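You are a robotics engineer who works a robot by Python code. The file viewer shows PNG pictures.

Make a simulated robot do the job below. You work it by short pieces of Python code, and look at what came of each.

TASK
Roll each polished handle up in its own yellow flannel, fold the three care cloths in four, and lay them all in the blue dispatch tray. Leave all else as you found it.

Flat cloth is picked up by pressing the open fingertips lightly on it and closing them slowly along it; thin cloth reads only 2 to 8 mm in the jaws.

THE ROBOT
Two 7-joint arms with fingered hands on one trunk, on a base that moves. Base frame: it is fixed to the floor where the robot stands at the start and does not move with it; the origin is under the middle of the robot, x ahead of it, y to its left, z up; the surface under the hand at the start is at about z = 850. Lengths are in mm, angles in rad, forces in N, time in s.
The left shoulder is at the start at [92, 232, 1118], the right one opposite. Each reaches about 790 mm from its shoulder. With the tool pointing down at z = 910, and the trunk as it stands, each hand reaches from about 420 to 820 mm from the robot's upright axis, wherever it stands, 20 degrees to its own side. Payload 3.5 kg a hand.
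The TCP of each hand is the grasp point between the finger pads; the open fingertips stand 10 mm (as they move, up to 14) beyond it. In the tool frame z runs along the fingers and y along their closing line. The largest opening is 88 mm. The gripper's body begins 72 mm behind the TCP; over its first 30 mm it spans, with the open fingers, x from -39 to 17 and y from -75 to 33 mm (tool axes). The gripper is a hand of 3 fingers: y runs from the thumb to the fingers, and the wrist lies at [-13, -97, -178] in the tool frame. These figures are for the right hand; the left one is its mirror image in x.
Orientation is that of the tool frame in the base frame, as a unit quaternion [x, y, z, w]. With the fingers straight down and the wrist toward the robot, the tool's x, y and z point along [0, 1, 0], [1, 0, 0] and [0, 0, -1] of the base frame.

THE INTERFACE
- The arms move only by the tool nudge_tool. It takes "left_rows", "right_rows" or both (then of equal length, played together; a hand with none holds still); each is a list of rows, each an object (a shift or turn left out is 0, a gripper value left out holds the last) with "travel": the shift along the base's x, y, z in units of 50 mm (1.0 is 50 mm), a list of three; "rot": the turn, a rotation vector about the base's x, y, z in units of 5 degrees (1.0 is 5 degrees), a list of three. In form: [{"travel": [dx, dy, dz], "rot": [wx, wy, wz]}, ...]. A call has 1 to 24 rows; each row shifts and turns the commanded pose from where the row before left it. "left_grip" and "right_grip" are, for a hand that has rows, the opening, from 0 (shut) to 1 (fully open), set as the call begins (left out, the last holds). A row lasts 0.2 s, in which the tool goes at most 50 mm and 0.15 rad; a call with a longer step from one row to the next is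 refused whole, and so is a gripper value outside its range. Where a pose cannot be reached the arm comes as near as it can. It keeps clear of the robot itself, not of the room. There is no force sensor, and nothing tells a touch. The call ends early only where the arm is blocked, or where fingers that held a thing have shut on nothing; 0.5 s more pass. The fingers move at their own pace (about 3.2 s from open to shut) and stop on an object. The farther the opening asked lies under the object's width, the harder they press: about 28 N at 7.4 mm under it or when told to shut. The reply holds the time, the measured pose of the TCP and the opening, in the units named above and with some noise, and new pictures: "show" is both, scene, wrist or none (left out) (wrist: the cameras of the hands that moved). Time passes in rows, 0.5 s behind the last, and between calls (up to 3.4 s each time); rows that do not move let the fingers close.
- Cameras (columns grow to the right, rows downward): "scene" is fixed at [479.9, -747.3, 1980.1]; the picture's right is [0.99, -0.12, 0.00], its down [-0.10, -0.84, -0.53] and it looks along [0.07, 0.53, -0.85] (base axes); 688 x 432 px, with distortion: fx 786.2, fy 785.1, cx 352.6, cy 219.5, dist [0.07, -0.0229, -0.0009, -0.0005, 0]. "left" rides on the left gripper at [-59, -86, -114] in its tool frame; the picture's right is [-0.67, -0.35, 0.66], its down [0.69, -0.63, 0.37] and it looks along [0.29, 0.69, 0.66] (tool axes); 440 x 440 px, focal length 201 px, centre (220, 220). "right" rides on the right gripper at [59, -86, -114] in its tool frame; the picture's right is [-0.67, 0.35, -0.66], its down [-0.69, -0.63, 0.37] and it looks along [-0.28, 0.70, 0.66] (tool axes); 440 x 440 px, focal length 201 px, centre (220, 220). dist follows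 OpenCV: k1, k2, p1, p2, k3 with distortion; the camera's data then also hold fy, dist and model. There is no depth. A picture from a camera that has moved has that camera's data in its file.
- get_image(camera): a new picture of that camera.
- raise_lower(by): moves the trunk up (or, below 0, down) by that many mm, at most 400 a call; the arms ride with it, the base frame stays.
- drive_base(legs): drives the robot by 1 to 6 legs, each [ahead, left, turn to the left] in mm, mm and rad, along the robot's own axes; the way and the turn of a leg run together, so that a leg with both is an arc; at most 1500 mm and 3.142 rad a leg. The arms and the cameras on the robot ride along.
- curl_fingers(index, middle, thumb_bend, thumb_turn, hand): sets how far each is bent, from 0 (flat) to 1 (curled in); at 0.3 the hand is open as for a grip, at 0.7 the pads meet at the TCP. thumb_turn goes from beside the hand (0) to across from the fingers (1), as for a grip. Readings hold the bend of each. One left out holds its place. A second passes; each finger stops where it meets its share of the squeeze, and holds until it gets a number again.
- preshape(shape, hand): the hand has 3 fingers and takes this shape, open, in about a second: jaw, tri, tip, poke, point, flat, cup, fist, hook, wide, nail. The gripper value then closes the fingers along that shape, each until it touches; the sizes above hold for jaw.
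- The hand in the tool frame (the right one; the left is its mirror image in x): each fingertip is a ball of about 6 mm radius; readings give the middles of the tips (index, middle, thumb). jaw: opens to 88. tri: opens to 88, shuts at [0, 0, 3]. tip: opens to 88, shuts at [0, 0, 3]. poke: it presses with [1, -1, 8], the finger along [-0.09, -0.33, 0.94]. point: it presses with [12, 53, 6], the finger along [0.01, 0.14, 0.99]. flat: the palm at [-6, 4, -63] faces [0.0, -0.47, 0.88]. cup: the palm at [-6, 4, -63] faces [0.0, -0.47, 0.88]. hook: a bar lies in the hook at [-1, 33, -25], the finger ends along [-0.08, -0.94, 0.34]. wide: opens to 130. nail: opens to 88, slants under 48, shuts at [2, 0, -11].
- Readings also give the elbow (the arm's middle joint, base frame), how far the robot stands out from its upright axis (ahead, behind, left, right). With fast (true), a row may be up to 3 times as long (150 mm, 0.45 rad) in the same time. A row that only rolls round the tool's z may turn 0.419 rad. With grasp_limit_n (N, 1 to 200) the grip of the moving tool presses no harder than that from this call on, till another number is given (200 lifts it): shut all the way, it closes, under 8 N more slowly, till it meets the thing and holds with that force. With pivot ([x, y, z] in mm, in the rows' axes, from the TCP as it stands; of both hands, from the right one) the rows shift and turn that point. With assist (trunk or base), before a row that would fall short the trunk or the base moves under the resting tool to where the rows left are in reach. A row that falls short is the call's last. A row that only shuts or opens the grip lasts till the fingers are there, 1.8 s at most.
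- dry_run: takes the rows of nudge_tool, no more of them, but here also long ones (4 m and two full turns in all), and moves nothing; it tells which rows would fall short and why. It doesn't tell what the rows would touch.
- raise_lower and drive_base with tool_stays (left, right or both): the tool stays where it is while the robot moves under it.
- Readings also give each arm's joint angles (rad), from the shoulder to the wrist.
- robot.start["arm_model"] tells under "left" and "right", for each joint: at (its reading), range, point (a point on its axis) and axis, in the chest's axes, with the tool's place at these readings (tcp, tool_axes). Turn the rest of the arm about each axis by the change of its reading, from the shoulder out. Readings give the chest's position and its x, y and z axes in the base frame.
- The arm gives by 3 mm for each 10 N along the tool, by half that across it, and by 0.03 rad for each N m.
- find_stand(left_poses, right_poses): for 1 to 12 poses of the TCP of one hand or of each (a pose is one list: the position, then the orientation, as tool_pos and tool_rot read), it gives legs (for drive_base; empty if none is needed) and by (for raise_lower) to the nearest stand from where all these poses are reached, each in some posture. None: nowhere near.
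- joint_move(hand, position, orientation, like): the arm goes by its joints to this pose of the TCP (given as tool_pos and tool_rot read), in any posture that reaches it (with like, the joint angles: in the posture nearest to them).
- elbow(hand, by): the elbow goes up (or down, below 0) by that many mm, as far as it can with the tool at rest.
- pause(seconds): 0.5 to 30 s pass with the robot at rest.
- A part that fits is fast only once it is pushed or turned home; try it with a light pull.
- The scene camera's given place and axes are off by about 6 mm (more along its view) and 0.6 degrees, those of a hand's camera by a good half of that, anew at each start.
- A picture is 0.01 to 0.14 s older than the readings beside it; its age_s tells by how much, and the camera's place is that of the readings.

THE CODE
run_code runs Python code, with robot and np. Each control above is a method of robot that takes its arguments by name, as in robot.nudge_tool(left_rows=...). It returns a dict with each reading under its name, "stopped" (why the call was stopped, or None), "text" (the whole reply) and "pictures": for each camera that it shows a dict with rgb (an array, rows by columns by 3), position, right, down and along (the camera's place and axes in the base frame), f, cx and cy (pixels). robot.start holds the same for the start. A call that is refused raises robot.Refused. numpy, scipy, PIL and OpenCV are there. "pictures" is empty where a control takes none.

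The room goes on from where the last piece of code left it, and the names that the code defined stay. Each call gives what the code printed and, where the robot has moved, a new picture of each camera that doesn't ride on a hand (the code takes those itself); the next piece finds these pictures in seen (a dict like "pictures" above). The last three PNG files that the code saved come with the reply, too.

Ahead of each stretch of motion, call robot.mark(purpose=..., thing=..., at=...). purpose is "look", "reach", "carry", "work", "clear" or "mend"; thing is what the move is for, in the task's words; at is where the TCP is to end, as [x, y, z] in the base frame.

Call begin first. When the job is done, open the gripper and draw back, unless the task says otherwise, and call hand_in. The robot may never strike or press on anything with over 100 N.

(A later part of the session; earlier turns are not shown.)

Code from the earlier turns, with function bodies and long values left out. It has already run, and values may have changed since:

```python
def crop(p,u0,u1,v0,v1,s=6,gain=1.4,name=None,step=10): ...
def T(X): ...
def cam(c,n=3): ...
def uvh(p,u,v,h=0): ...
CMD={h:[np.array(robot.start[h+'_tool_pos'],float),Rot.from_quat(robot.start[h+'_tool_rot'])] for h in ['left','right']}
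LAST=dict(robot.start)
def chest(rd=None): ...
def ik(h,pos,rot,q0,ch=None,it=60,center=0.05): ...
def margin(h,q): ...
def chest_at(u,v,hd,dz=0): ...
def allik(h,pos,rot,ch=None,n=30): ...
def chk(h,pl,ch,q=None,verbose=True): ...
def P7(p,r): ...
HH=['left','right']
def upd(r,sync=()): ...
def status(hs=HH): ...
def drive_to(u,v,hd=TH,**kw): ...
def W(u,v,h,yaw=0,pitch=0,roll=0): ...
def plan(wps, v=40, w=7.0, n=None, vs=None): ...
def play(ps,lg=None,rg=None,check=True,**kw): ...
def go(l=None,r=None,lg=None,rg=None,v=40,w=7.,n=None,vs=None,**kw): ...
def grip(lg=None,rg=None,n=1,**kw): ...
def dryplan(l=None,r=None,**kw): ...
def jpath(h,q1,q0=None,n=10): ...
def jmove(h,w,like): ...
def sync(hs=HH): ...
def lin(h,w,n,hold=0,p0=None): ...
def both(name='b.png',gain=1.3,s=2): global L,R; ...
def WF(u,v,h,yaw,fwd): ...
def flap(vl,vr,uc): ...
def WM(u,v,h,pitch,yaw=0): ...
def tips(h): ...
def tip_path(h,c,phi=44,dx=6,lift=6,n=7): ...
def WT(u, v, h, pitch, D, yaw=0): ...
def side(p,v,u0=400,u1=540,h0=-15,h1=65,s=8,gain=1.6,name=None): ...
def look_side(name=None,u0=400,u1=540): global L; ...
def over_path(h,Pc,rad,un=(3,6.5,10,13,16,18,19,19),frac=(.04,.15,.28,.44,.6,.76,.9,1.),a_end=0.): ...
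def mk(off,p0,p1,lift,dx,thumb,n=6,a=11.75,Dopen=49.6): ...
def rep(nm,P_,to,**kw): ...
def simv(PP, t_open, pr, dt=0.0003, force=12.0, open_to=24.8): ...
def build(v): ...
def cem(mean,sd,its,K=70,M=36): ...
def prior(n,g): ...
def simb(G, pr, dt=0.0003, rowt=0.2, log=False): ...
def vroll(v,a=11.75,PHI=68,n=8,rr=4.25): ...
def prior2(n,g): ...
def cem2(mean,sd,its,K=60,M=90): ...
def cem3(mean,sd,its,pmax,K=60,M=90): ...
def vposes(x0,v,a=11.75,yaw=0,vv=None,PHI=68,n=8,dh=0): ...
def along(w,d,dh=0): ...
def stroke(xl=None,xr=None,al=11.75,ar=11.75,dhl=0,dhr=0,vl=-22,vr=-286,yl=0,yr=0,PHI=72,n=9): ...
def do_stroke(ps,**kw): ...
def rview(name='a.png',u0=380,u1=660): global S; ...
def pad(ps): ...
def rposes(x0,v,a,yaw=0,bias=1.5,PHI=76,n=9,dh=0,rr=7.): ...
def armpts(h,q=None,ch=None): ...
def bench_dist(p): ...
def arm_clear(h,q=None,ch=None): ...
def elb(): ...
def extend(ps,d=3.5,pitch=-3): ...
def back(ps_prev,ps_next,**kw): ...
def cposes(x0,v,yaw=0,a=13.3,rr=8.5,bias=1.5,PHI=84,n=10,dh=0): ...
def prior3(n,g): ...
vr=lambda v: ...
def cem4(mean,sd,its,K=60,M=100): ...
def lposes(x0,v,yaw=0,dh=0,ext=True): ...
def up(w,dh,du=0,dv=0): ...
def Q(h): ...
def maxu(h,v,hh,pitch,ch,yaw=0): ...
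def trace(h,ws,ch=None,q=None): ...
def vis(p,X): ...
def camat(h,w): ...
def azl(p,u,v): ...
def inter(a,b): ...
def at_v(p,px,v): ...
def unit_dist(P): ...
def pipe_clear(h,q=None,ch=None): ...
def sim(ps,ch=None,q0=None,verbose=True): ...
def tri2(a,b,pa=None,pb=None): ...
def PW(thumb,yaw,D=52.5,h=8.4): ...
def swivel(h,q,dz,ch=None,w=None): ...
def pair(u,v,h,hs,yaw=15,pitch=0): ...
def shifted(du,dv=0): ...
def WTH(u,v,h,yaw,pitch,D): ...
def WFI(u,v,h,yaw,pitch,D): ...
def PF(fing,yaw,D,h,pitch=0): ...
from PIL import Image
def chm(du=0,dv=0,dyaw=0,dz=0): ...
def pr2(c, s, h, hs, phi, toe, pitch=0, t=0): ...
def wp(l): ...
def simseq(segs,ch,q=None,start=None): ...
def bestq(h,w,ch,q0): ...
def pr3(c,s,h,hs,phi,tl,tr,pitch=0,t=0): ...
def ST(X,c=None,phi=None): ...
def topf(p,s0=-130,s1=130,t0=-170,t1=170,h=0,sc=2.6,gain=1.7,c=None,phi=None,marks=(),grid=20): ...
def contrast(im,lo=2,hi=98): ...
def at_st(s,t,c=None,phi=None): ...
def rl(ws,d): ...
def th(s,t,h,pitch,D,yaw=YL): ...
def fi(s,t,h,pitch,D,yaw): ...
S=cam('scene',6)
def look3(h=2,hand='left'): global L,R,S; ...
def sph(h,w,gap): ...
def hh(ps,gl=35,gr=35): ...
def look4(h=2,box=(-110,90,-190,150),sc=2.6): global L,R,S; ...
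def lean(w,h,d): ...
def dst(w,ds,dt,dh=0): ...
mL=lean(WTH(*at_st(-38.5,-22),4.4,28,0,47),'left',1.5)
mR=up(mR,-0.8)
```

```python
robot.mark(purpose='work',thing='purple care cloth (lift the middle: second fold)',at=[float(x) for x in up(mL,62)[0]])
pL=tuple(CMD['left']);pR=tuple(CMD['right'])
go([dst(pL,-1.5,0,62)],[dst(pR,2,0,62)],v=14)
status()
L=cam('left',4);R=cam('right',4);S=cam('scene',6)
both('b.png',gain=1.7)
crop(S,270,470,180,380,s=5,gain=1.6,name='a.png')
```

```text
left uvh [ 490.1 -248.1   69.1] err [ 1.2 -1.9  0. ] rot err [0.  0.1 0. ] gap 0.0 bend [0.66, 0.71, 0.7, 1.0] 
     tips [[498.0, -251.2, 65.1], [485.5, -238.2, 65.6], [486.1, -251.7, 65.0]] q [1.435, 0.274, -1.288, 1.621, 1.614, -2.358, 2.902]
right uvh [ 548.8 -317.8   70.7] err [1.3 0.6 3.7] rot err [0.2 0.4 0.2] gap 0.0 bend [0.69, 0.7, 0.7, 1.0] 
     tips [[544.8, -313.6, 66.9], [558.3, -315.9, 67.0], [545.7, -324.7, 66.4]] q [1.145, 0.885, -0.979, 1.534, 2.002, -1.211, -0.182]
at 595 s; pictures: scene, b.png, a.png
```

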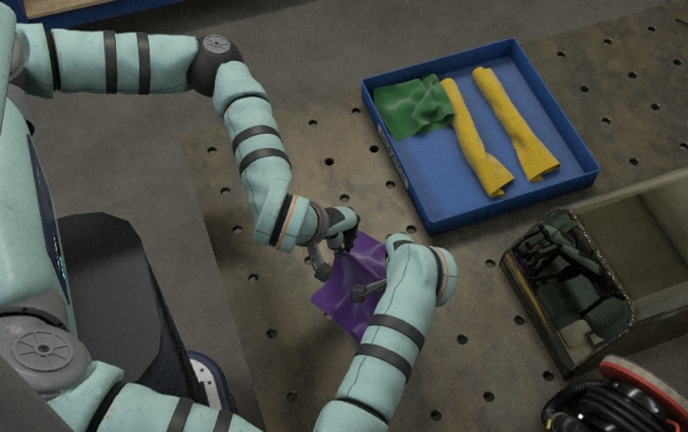

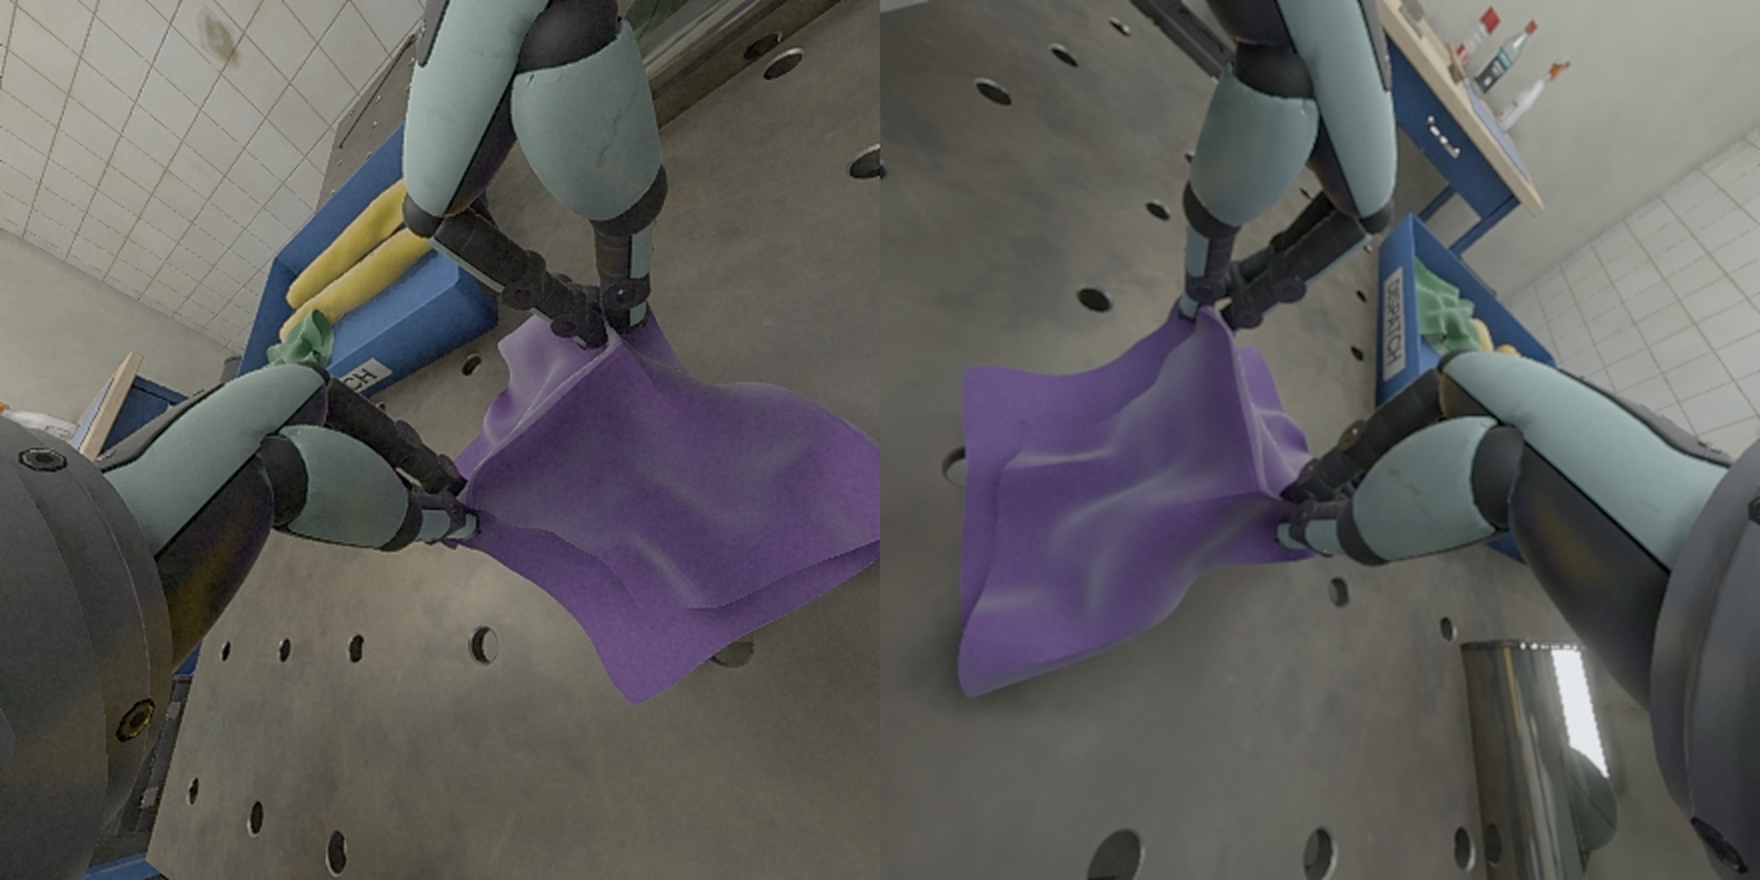

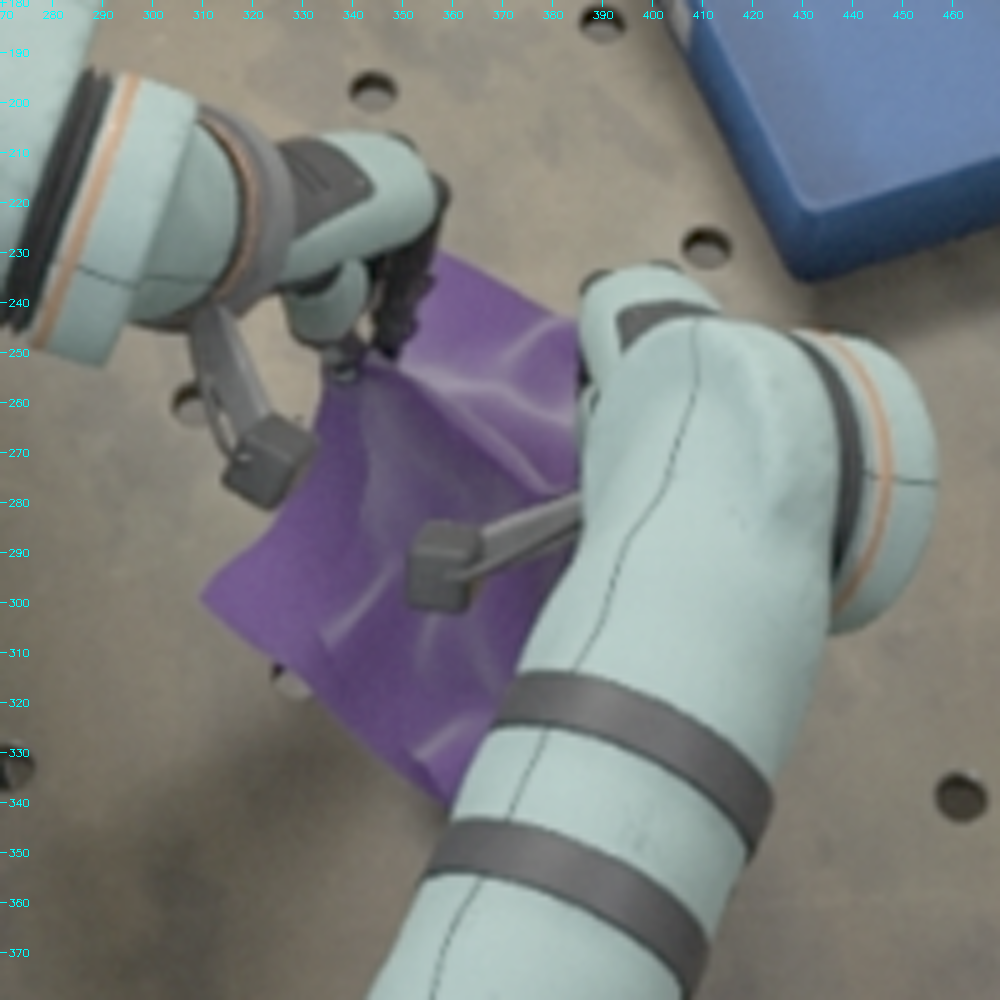

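```python
print(LAST['text'])
c0=(518.2,-282.3)
l1=[pr3((520,-279),0,110,46.5,35,15,31),pr3((540,-240),0,142,46.5,19,20,28),pr3((575,-165),0,150,46.5,2,24,25,4)]
p=plan(wp(l1),v=25);q=sim(p);print(hh(p,0,0))
for dz in (0,-40,-80):
  for du in (40,60):
    ch=chm(du,0,0,dz)
    for pit in (0,10,20):
        w=pr3((772,-149),0,30,46.5,0,24,24,pit)
        print(dz,du,pit,[round(bestq(h,x,ch,q[h]),2) for h,x in zip(HH,w)],hh(wp([w]),25,25)[0])
```

```text
time_s: 594.4
left_tool_pos: [532.9, -133.4, 919.6]
left_tool_rot: [0.416, 0.909, -0.006, 0.011]
left_finger_gap: 0.0
left_shape: jaw
left_bend: [0.66, 0.71, 0.7, 1.0]
left_fingertips: [[-6.3, 5.5, 4.1], [11.0, 0.6, 3.2], [-1.1, -5.2, 4.1]]
left_joint angles: [1.435, 0.274, -1.288, 1.621, 1.614, -2.358, 2.902]
left_elbow: [365.0, 92.0, 1108.0]
right_tool_pos: [605.6, -188.3, 921.2]
right_tool_rot: [0.044, 0.999, 0.002, -0.03]
right_finger_gap: 0.0
right_shape: jaw
right_bend: [0.69, 0.7, 0.7, 1.0]
right_fingertips: [[4.9, 2.7, 4.1], [-8.6, 4.7, 3.2], [0.6, -7.5, 4.3]]
right_joint angles: [1.145, 0.885, -0.979, 1.534, 2.002, -1.211, -0.182]
right_elbow: [448.0, -520.0, 1103.0]
left joints allow a turn about the tool's z of: [3.84, -0.175]
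right joints allow a turn about the tool's z of: [0.698, -1.571]
trunk travel left (down, up): [-249.0, 206.0]
robot x, y, heading: [59.1, -195.5, 0.225]
stands out: [580.0, 260.0, 300.0, 480.0]
chest position: [71.0, -191.7, 1172.7]
chest axes: [[0.9687, 0.2192, -0.1164], [-0.2206, 0.9754, 0.0011], [0.1137, 0.0246, 0.9932]]
left 10 err 0 margin 0.16 bench 262 pipe 529 dq 0.24 q [ 1.23  0.82 -0.91  1.82  1.32 -1.51  1.25] elbow [341. 181. 266.]
right 10 err 0 margin 0.76 bench 255 pipe 182 dq 0.21 q [ 1.46  0.71 -1.17  1.69  1.33 -1.33  1.27] elbow [ 369. -535.  310.]
(np.float64(8.8), 1, 0, 0)
0 40 0 [np.float64(0.44), -1] 12.2
0 40 10 [np.float64(0.78), np.float64(0.43)] 28.3
0 40 20 [np.float64(0.91), np.float64(0.68)] 41.5
0 60 0 [np.float64(0.74), np.float64(0.16)] 12.2
0 60 10 [np.float64(0.91), np.float64(0.67)] 28.3
0 60 20 [np.float64(0.96), np.float64(0.74)] 41.5
-40 40 0 [np.float64(0.79), np.float64(0.37)] 12.2
-40 40 10 [np.float64(0.94), np.float64(0.71)] 28.3
-40 40 20 [np.float64(0.99), np.float64(0.79)] 41.5
-40 60 0 [np.float64(0.91), np.float64(0.67)] 12.2
-40 60 10 [np.float64(0.99), np.float64(0.78)] 28.3
-40 60 20 [np.float64(1.03), np.float64(0.83)] 41.5
-80 40 0 [np.float64(0.93), np.float64(0.69)] 12.2
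-80 40 10 [np.float64(1.01), np.float64(0.8)] 28.3
-80 40 20 [np.float64(1.06), np.float64(0.86)] 41.5
-80 60 0 [np.float64(1.0), np.float64(0.76)] 12.2
-80 60 10 [np.float64(1.06), np.float64(0.86)] 28.3
-80 60 20 [np.float64(1.05), np.float64(0.9)] 41.5
at 595 s; pictures: none, as the robot has not moved
```

```python
for dz in (-60,-80,-100,-120):
  for du in (0,20,40):
    ch=chm(du,0,0,dz)
    o=[]
    for pit,toe in ((-10,32),(0,25),(10,22)):
        w=pr3((775,-149),0,25,46.5,0,toe,toe,pit)
        o.append((pit,[float(round(bestq(h,x,ch,q[h]),2)) for h,x in zip(HH,w)],float(hh(wp([w]),25,25)[0])))
    print(dz,du,o)
print(robot.find_stand(left_poses=[[*map(float,w[0][0]),*map(float,w[0][1].as_quat())]],right_poses=[[*map(float,w[1][0]),*map(float,w[1][1].as_quat())]])['text'])
```

```text
-60 0 [(-10, [-1.0, -1.0], 15.2), (0, [-1.0, -1.0], 16.1), (10, [0.72, 0.16], 19.3)]
-60 20 [(-10, [-1.0, -1.0], 15.2), (0, [0.62, -1.0], 16.1), (10, [0.9, 0.66], 19.3)]
-60 40 [(-10, [0.33, -1.0], 15.2), (0, [0.85, 0.52], 16.1), (10, [0.96, 0.74], 19.3)]
-80 0 [(-10, [-1.0, -1.0], 15.2), (0, [0.45, -1.0], 16.1), (10, [0.84, 0.53], 19.3)]
-80 20 [(-10, [-1.0, -1.0], 15.2), (0, [0.75, 0.25], 16.1), (10, [0.95, 0.72], 19.3)]
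-80 40 [(-10, [0.56, -1.0], 15.2), (0, [0.92, 0.67], 16.1), (10, [1.0, 0.79], 19.3)]
-100 0 [(-10, [-1.0, -1.0], 15.2), (0, [0.62, -1.0], 16.1), (10, [0.92, 0.68], 19.3)]
-100 20 [(-10, [0.27, -1.0], 15.2), (0, [0.85, 0.52], 16.1), (10, [0.98, 0.77], 19.3)]
-100 40 [(-10, [0.69, -1.0], 15.2), (0, [0.96, 0.72], 16.1), (10, [1.04, 0.83], 19.3)]
-120 0 [(-10, [-1.0, -1.0], 15.2), (0, [0.73, 0.16], 16.1), (10, [0.96, 0.74], 19.3)]
-120 20 [(-10, [0.51, -1.0], 15.2), (0, [0.93, 0.66], 16.1), (10, [1.02, 0.81], 19.3)]
-120 40 [(-10, [0.78, 0.34], 15.2), (0, [1.0, 0.76], 16.1), (10, [1.07, 0.86], 19.3)]
legs: [[75.0, 0.0, 0.0]]
by: -200.0
at 595 s; pictures: scene
```

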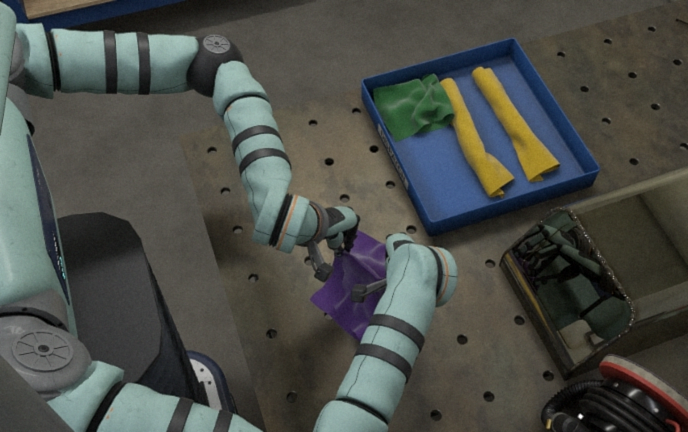

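```python
l1=[pr3((520,-279),0,108,46.5,36,15,31),pr3((538,-243),0,138,46.5,21,21,29),pr3((580,-150),0,146,46.5,0,25,25,2)]
p=plan(wp(l1),v=20,w=4.5);print(hh(p,0,0),len(p['left']))
robot.mark(purpose='carry',thing='purple care cloth to the dispatch tray',at=[float(x) for x in l1[-1][0][0]])
play(p)
status()
S=cam('scene',6)
both('b.png',gain=1.7)
crop(S,290,490,100,300,s=5,gain=1.6,name='a.png')
```

```text
(np.float64(9.1), 1, 0, 0) 14
left uvh [ 580.2 -105.2  145.5] err [ 0.2 -1.7 -0.5] rot err [-0.4 -0.1  0.1] gap 0.0 bend [0.66, 0.71, 0.7, 1.0] 
     tips [[582.7, -113.3, 141.7], [585.5, -95.5, 142.3], [575.2, -104.1, 141.2]] q [1.148, 0.787, -0.782, 1.778, 1.368, -1.559, 1.101]
right uvh [ 581.2 -195.2  149.5] err [1.2 1.3 3.5] rot err [0.1 0.2 0.3] gap 0.0 bend [0.7, 0.71, 0.7, 1.0] 
     tips [[581.2, -189.7, 145.2], [589.2, -200.9, 146.4], [574.8, -199.0, 146.4]] q [1.513, 0.658, -1.204, 1.623, 1.375, -1.36, 1.312]
at 599 s; pictures: scene, b.png, a.png
```

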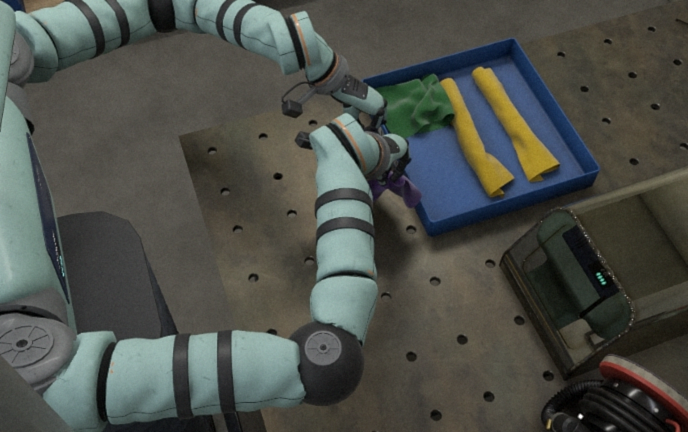

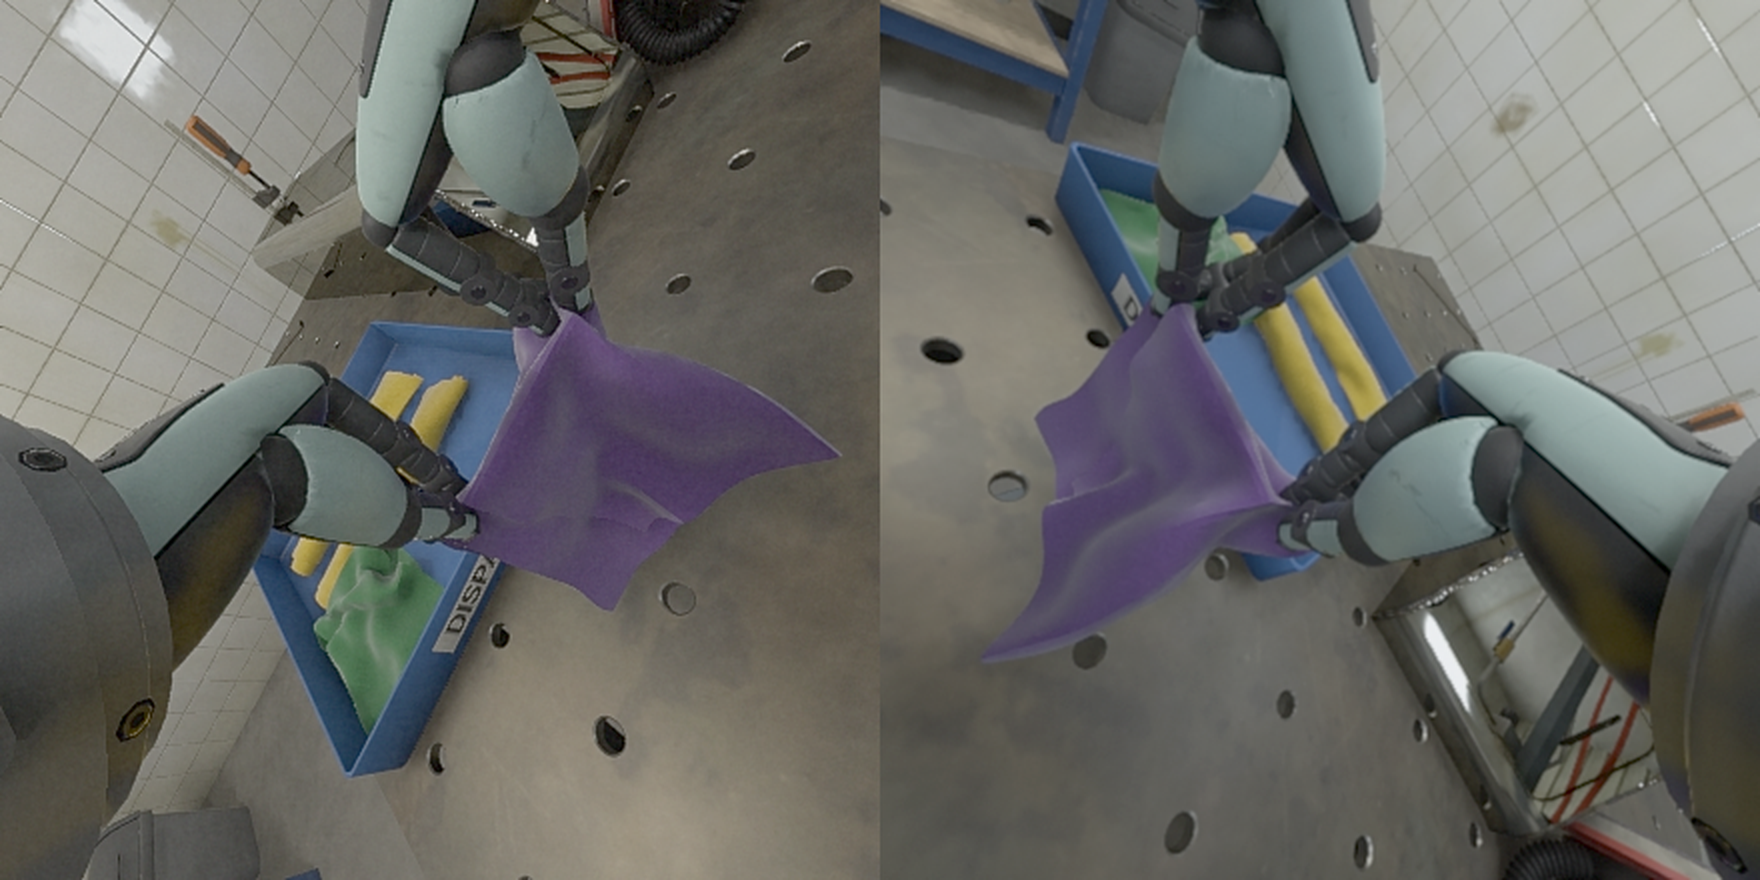

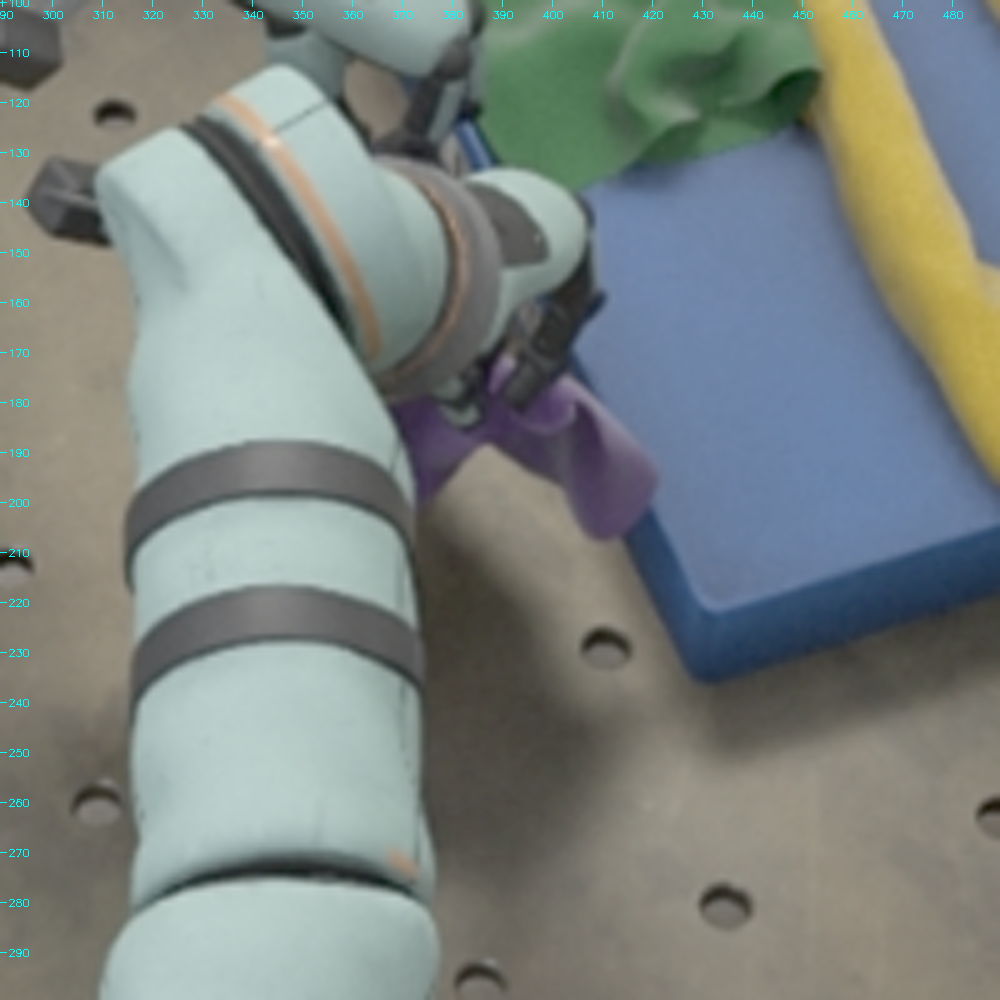

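```python
print(tri2((419.5,228),(51,330)),tri2((306,305),(78,206.5)),tri2((341,260),(88,251)))
P0=np.array([582,-200,143.])
for px in [(411,207),(421,195),(403,186)]:
    print(px,[(h,uvh(S,*px,h)[:2].round().tolist(),round(float(np.linalg.norm(uvh(S,*px,h)-P0)))) for h in (30,45,60,75,90,105)])
```

```text
(array([ 497.8, -185.9,   73.1]), 0.7) (array([553.1, -94.5,  45.1]), 0.7) (array([ 535.4, -144.5,   71. ]), 1.3)
(411, 207) [(30, [636.0, -187.0], 126), (45, [631.0, -196.0], 110), (60, [627.0, -204.0], 94), (75, [622.0, -213.0], 80), (90, [618.0, -222.0], 68), (105, [613.0, -231.0], 58)]
(421, 195) [(30, [661.0, -170.0], 141), (45, [656.0, -179.0], 124), (60, [651.0, -188.0], 109), (75, [646.0, -197.0], 93), (90, [641.0, -206.0], 80), (105, [636.0, -215.0], 68)]
(403, 186) [(30, [639.0, -143.0], 139), (45, [634.0, -152.0], 121), (60, [630.0, -162.0], 103), (75, [625.0, -171.0], 86), (90, [620.0, -180.0], 68), (105, [616.0, -190.0], 52)]
at 599 s; pictures: none, as the robot has not moved
```

```python
c=(0,-149)
lay=[pr3(c,572,108,46.5,0,25,25,2),pr3(c,612,88,46.5,0,25,25,3),pr3(c,668,80,46.5,0,25,25,4),pr3(c,725,66,46.5,0,24,24,6),pr3(c,776,48,46.5,0,24,24,9)]
for dz in (-90,-105):
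    ch=chm(0,0,0,dz)
    q0={h:ik(h,CMD[h][0],CMD[h][1],Q(h),ch,it=60,center=0.01)[0] for h in HH}
    p=plan(wp(lay+[pr3(c,760,20,46.5,0,24,24,5)]),v=18);q=sim(p,ch=ch,q0=q0);print(hh(p,0,0))
```

```text
left 17 err 0 margin 0.56 bench 165 pipe 755 dq 0.14 q [ 1.32  0.49 -0.81  0.92  1.29 -1.13  0.49] elbow [409.  87. 167.]
right 17 err 0 margin 0.58 bench 189 pipe 278 dq 0.17 q [ 1.53  0.27 -1.1   0.65  1.39 -0.98  0.57] elbow [ 418. -403.  202.]
(np.float64(19.6), 0, 0, 0)
left 17 err 0 margin 0.54 bench 157 pipe 755 dq 0.13 q [ 1.33  0.53 -0.81  0.99  1.31 -1.18  0.55] elbow [414.  96. 157.]
right 17 err 0 margin 0.68 bench 187 pipe 278 dq 0.15 q [ 1.54  0.32 -1.1   0.74  1.39 -1.03  0.64] elbow [ 426. -415.  193.]
(np.float64(19.6), 0, 0, 0)
at 599 s; pictures: none, as the robot has not moved
```

```python
robot.mark(purpose='carry',thing='purple care cloth into the dispatch tray',at=[float(x) for x in lay[-1][0][0]])
r=upd(robot.raise_lower(by=-95,tool_stays='both'));print(r['stopped'])
status()
sync()
lay=[(a,up(b,-3,-1,-1)) for a,b in lay]
p=plan(wp(lay[:4]),v=16);play(p)
status()
S=cam('scene',6)
both('b.png',gain=1.7)
crop(S,330,530,80,280,s=5,gain=1.6,name='a.png')
```

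```text
None
left uvh [ 579.7 -105.   146.9] err [-0.3 -1.5  0.9] rot err [-0.2 -0.1  0.1] gap 0.0 bend [0.66, 0.71, 0.7, 1.0] 
     tips [[582.2, -113.2, 143.0], [585.0, -95.4, 143.7], [574.7, -103.9, 142.6]] q [1.454, 0.92, -0.696, 1.909, 1.688, -1.824, 1.309]
right uvh [ 580.7 -195.4  150.4] err [0.7 1.1 4.4] rot err [0.1 0.  0.3] gap 0.0 bend [0.7, 0.71, 0.7, 1.0] 
     tips [[580.7, -189.9, 146.1], [588.8, -201.1, 147.4], [574.3, -199.2, 147.2]] q [1.815, 0.782, -1.11, 1.754, 1.653, -1.59, 1.436]
left uvh [ 725.5 -102.5   64.6] err [ 0.5  0.  -1.4] rot err [-0.1  0.2 -0.3] gap 0.0 bend [0.66, 0.71, 0.7, 1.0] 
     tips [[728.9, -110.5, 60.0], [730.9, -92.8, 61.4], [720.7, -101.5, 60.0]] q [1.403, 0.651, -0.695, 1.279, 1.323, -1.4, 0.735]
right uvh [ 725.1 -196.1   61.7] err [ 1.1  0.4 -1.3] rot err [-0.2  0.2  0.1] gap 0.0 bend [0.7, 0.71, 0.7, 1.0] 
     tips [[725.4, -190.5, 57.5], [733.1, -201.9, 59.0], [718.8, -199.7, 58.1]] q [1.665, 0.518, -1.096, 1.108, 1.368, -1.201, 0.913]
at 605 s; pictures: scene, b.png, a.png
```

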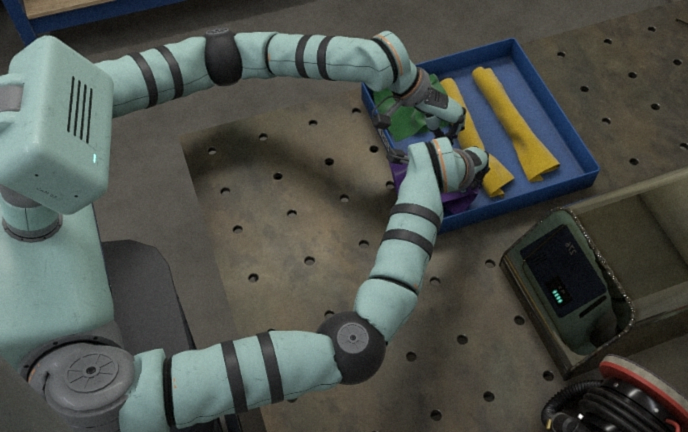

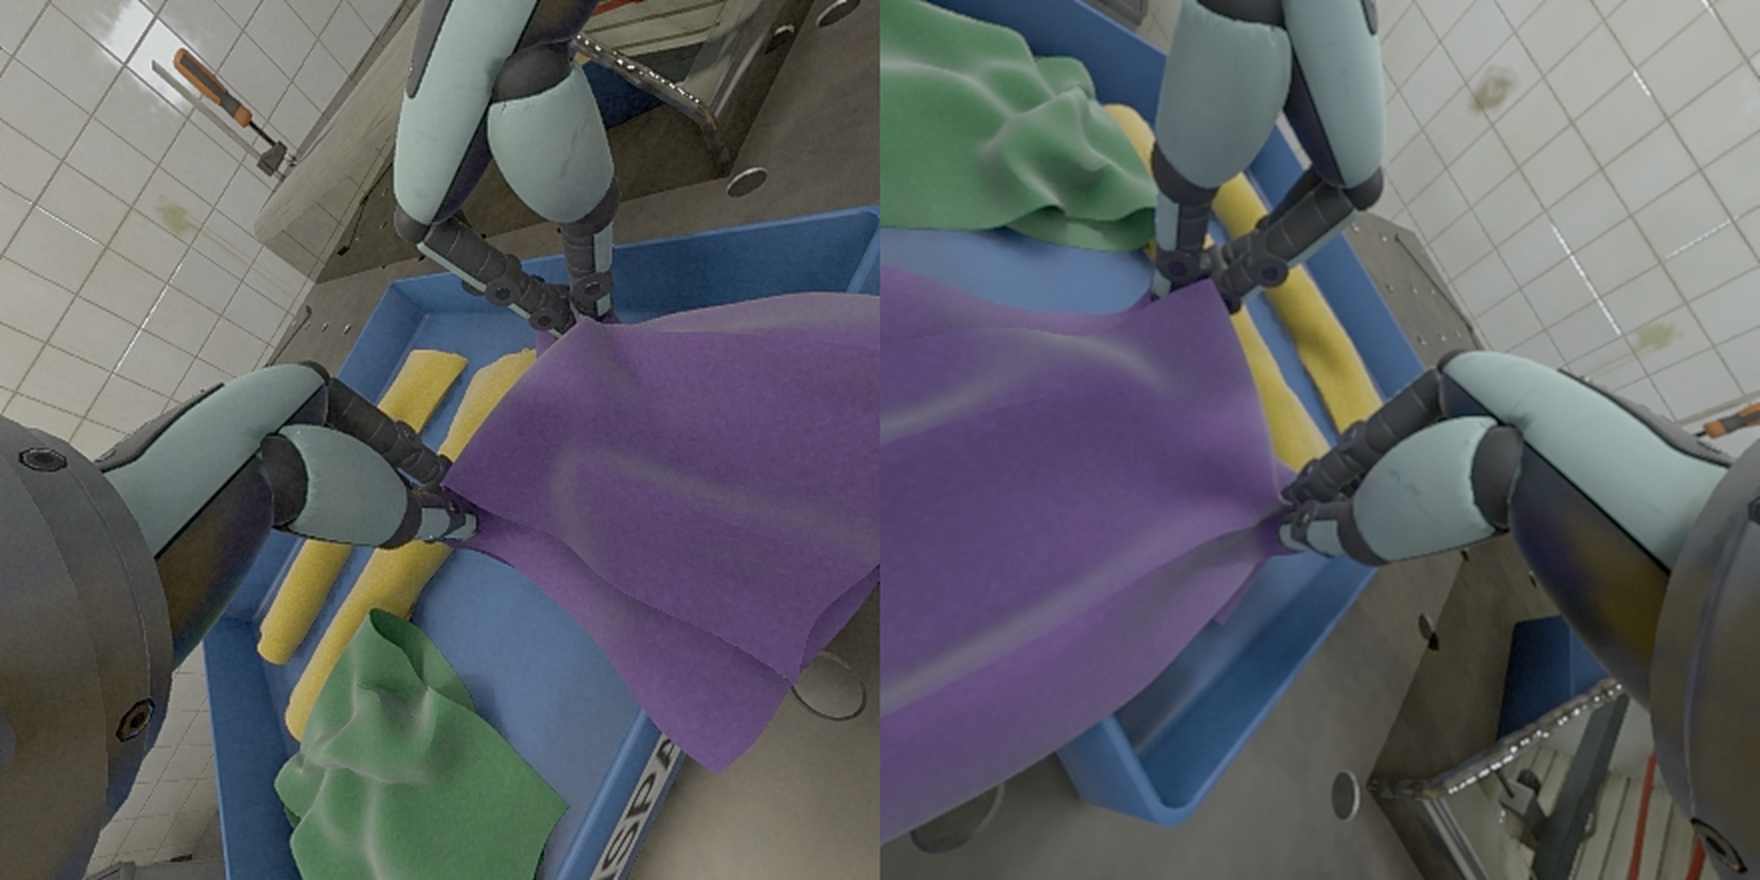

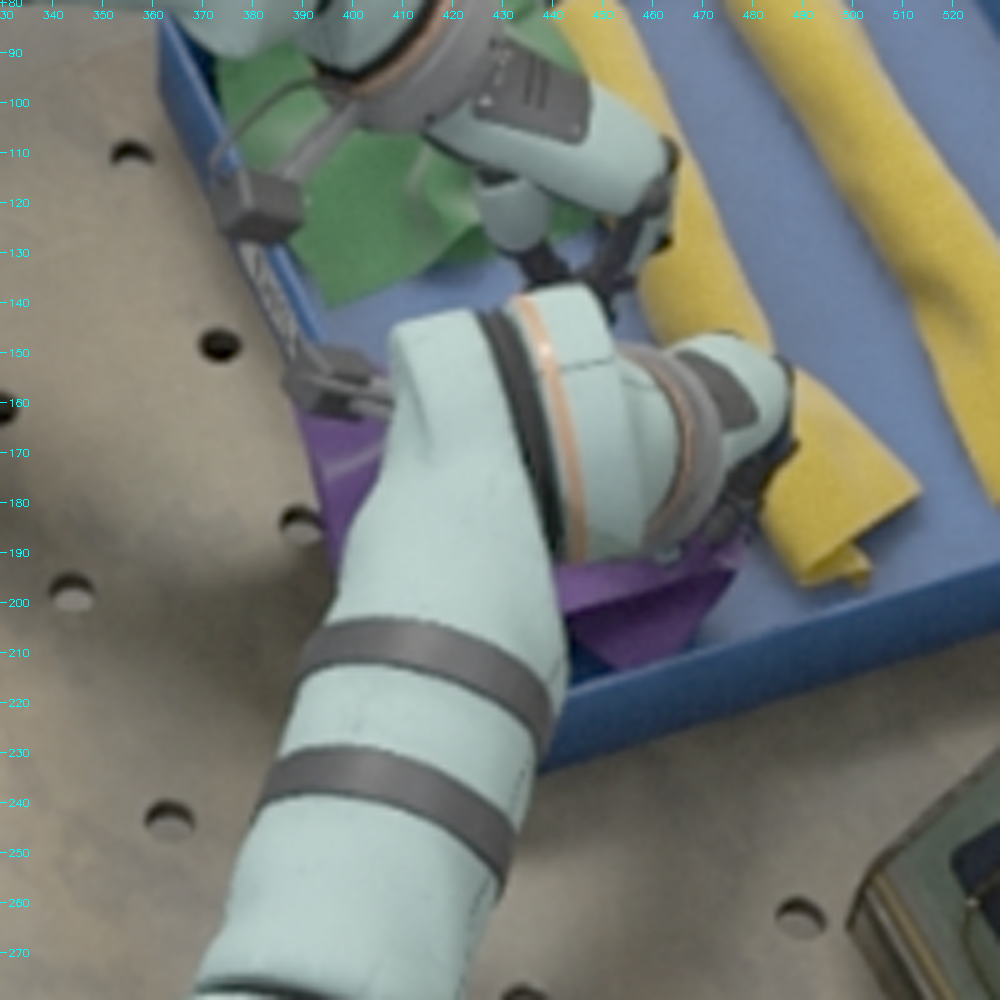

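```python
w=pr3(c,776,47,46.5,0,24,24,9)
go([w[0]],[up(w[1],0,-1,0)],v=14)
status()
S=cam('scene',6)
both('b.png',gain=1.7)
crop(S,330,530,80,280,s=5,gain=1.6,name='a.png')
```

```text
left uvh [ 777.7 -102.    45.4] err [ 1.7  0.5 -1.6] rot err [ 0.5  0.3 -0.3] gap 0.0 bend [0.66, 0.71, 0.7, 1.0] 
     tips [[781.6, -109.8, 41.9], [783.9, -93.4, 41.7], [773.8, -100.4, 40.8]] q [1.463, 0.534, -0.684, 0.951, 1.257, -1.187, 0.475]
right uvh [ 776.1 -195.1   45.4] err [ 1.1  0.4 -1.6] rot err [ 0.   0.  -0.3] gap 0.0 bend [0.7, 0.71, 0.7, 1.0] 
     tips [[776.7, -189.4, 41.4], [784.2, -200.9, 43.0], [770.0, -198.5, 41.4]] q [1.684, 0.363, -1.058, 0.731, 1.346, -1.0, 0.627]
at 607 s; pictures: scene, b.png, a.png
```

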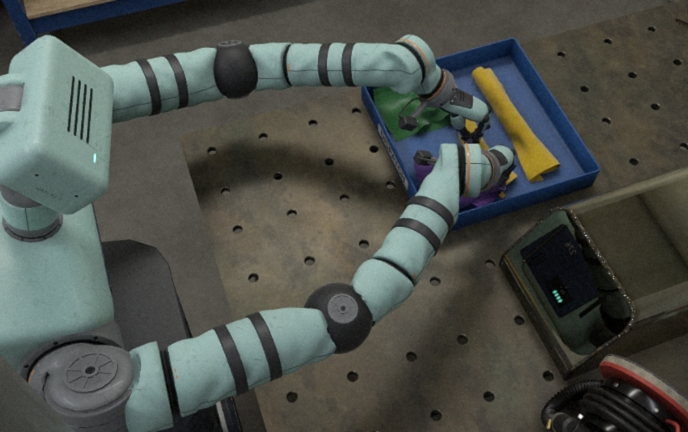

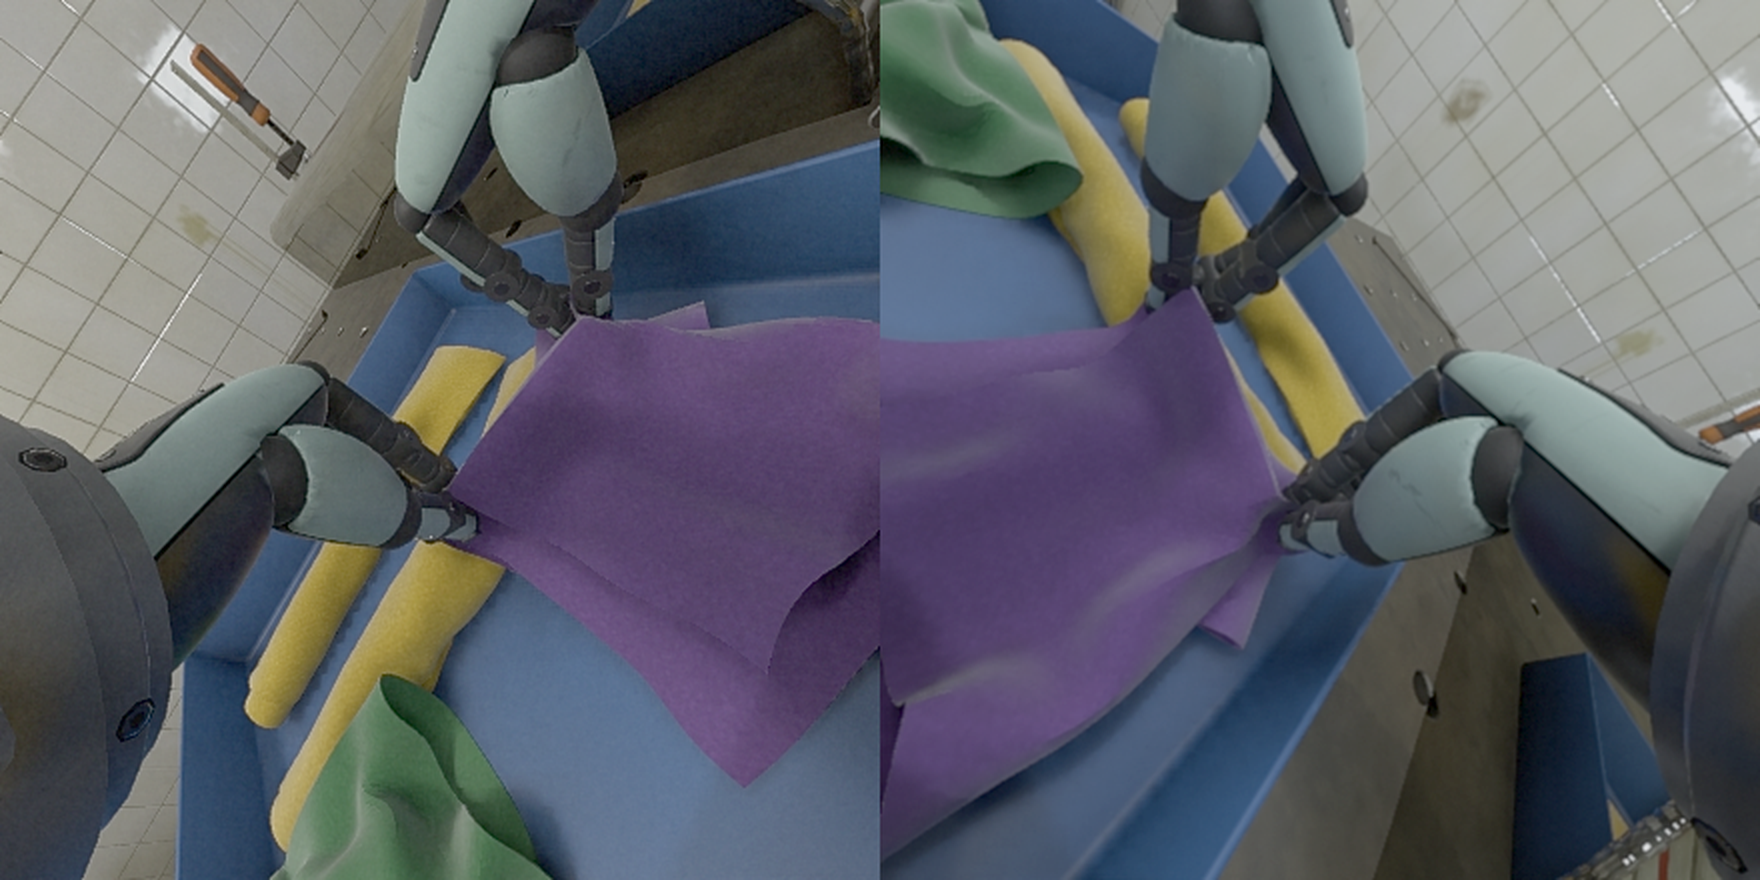

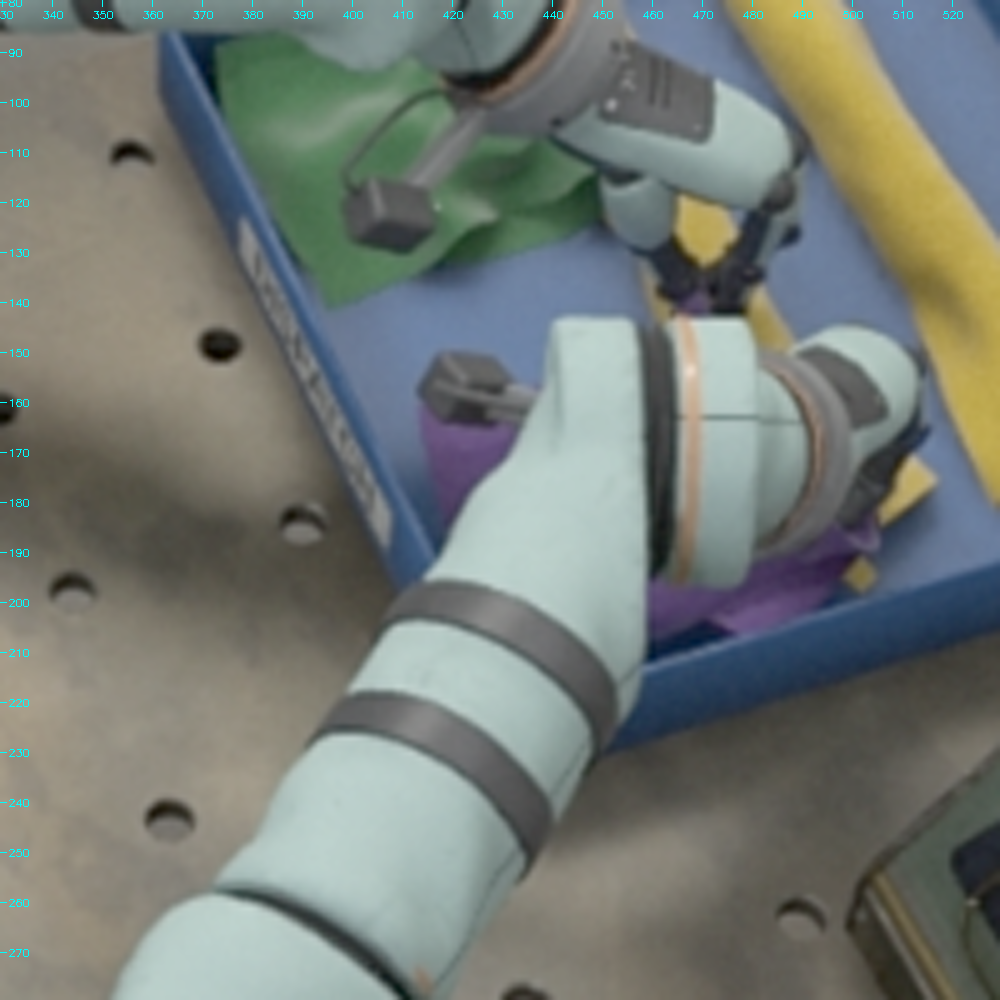

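```python
print(tri2((352,151),(181.5,324)))
print('upper left corner',uvh(L,372.5,393,6),uvh(L,372.5,393,15))
L=cam('left',10);R=cam('right',10);S=cam('scene',10)
a=crop(L,240,440,120,220,s=6,gain=1.9);b=crop(R,60,260,230,400,s=6,gain=1.9)
Image.fromarray(np.vstack([a,b])).save('b.png')
crop(S,440,530,160,230,s=12,gain=2.0,name='a.png')
```

```text
(array([ 756.2, -226.7,    3.4]), 0.6)
upper left corner [682.74 -84.59   6.  ] [681.19 -86.4   15.  ]
at 607 s; pictures: b.png, a.png
```

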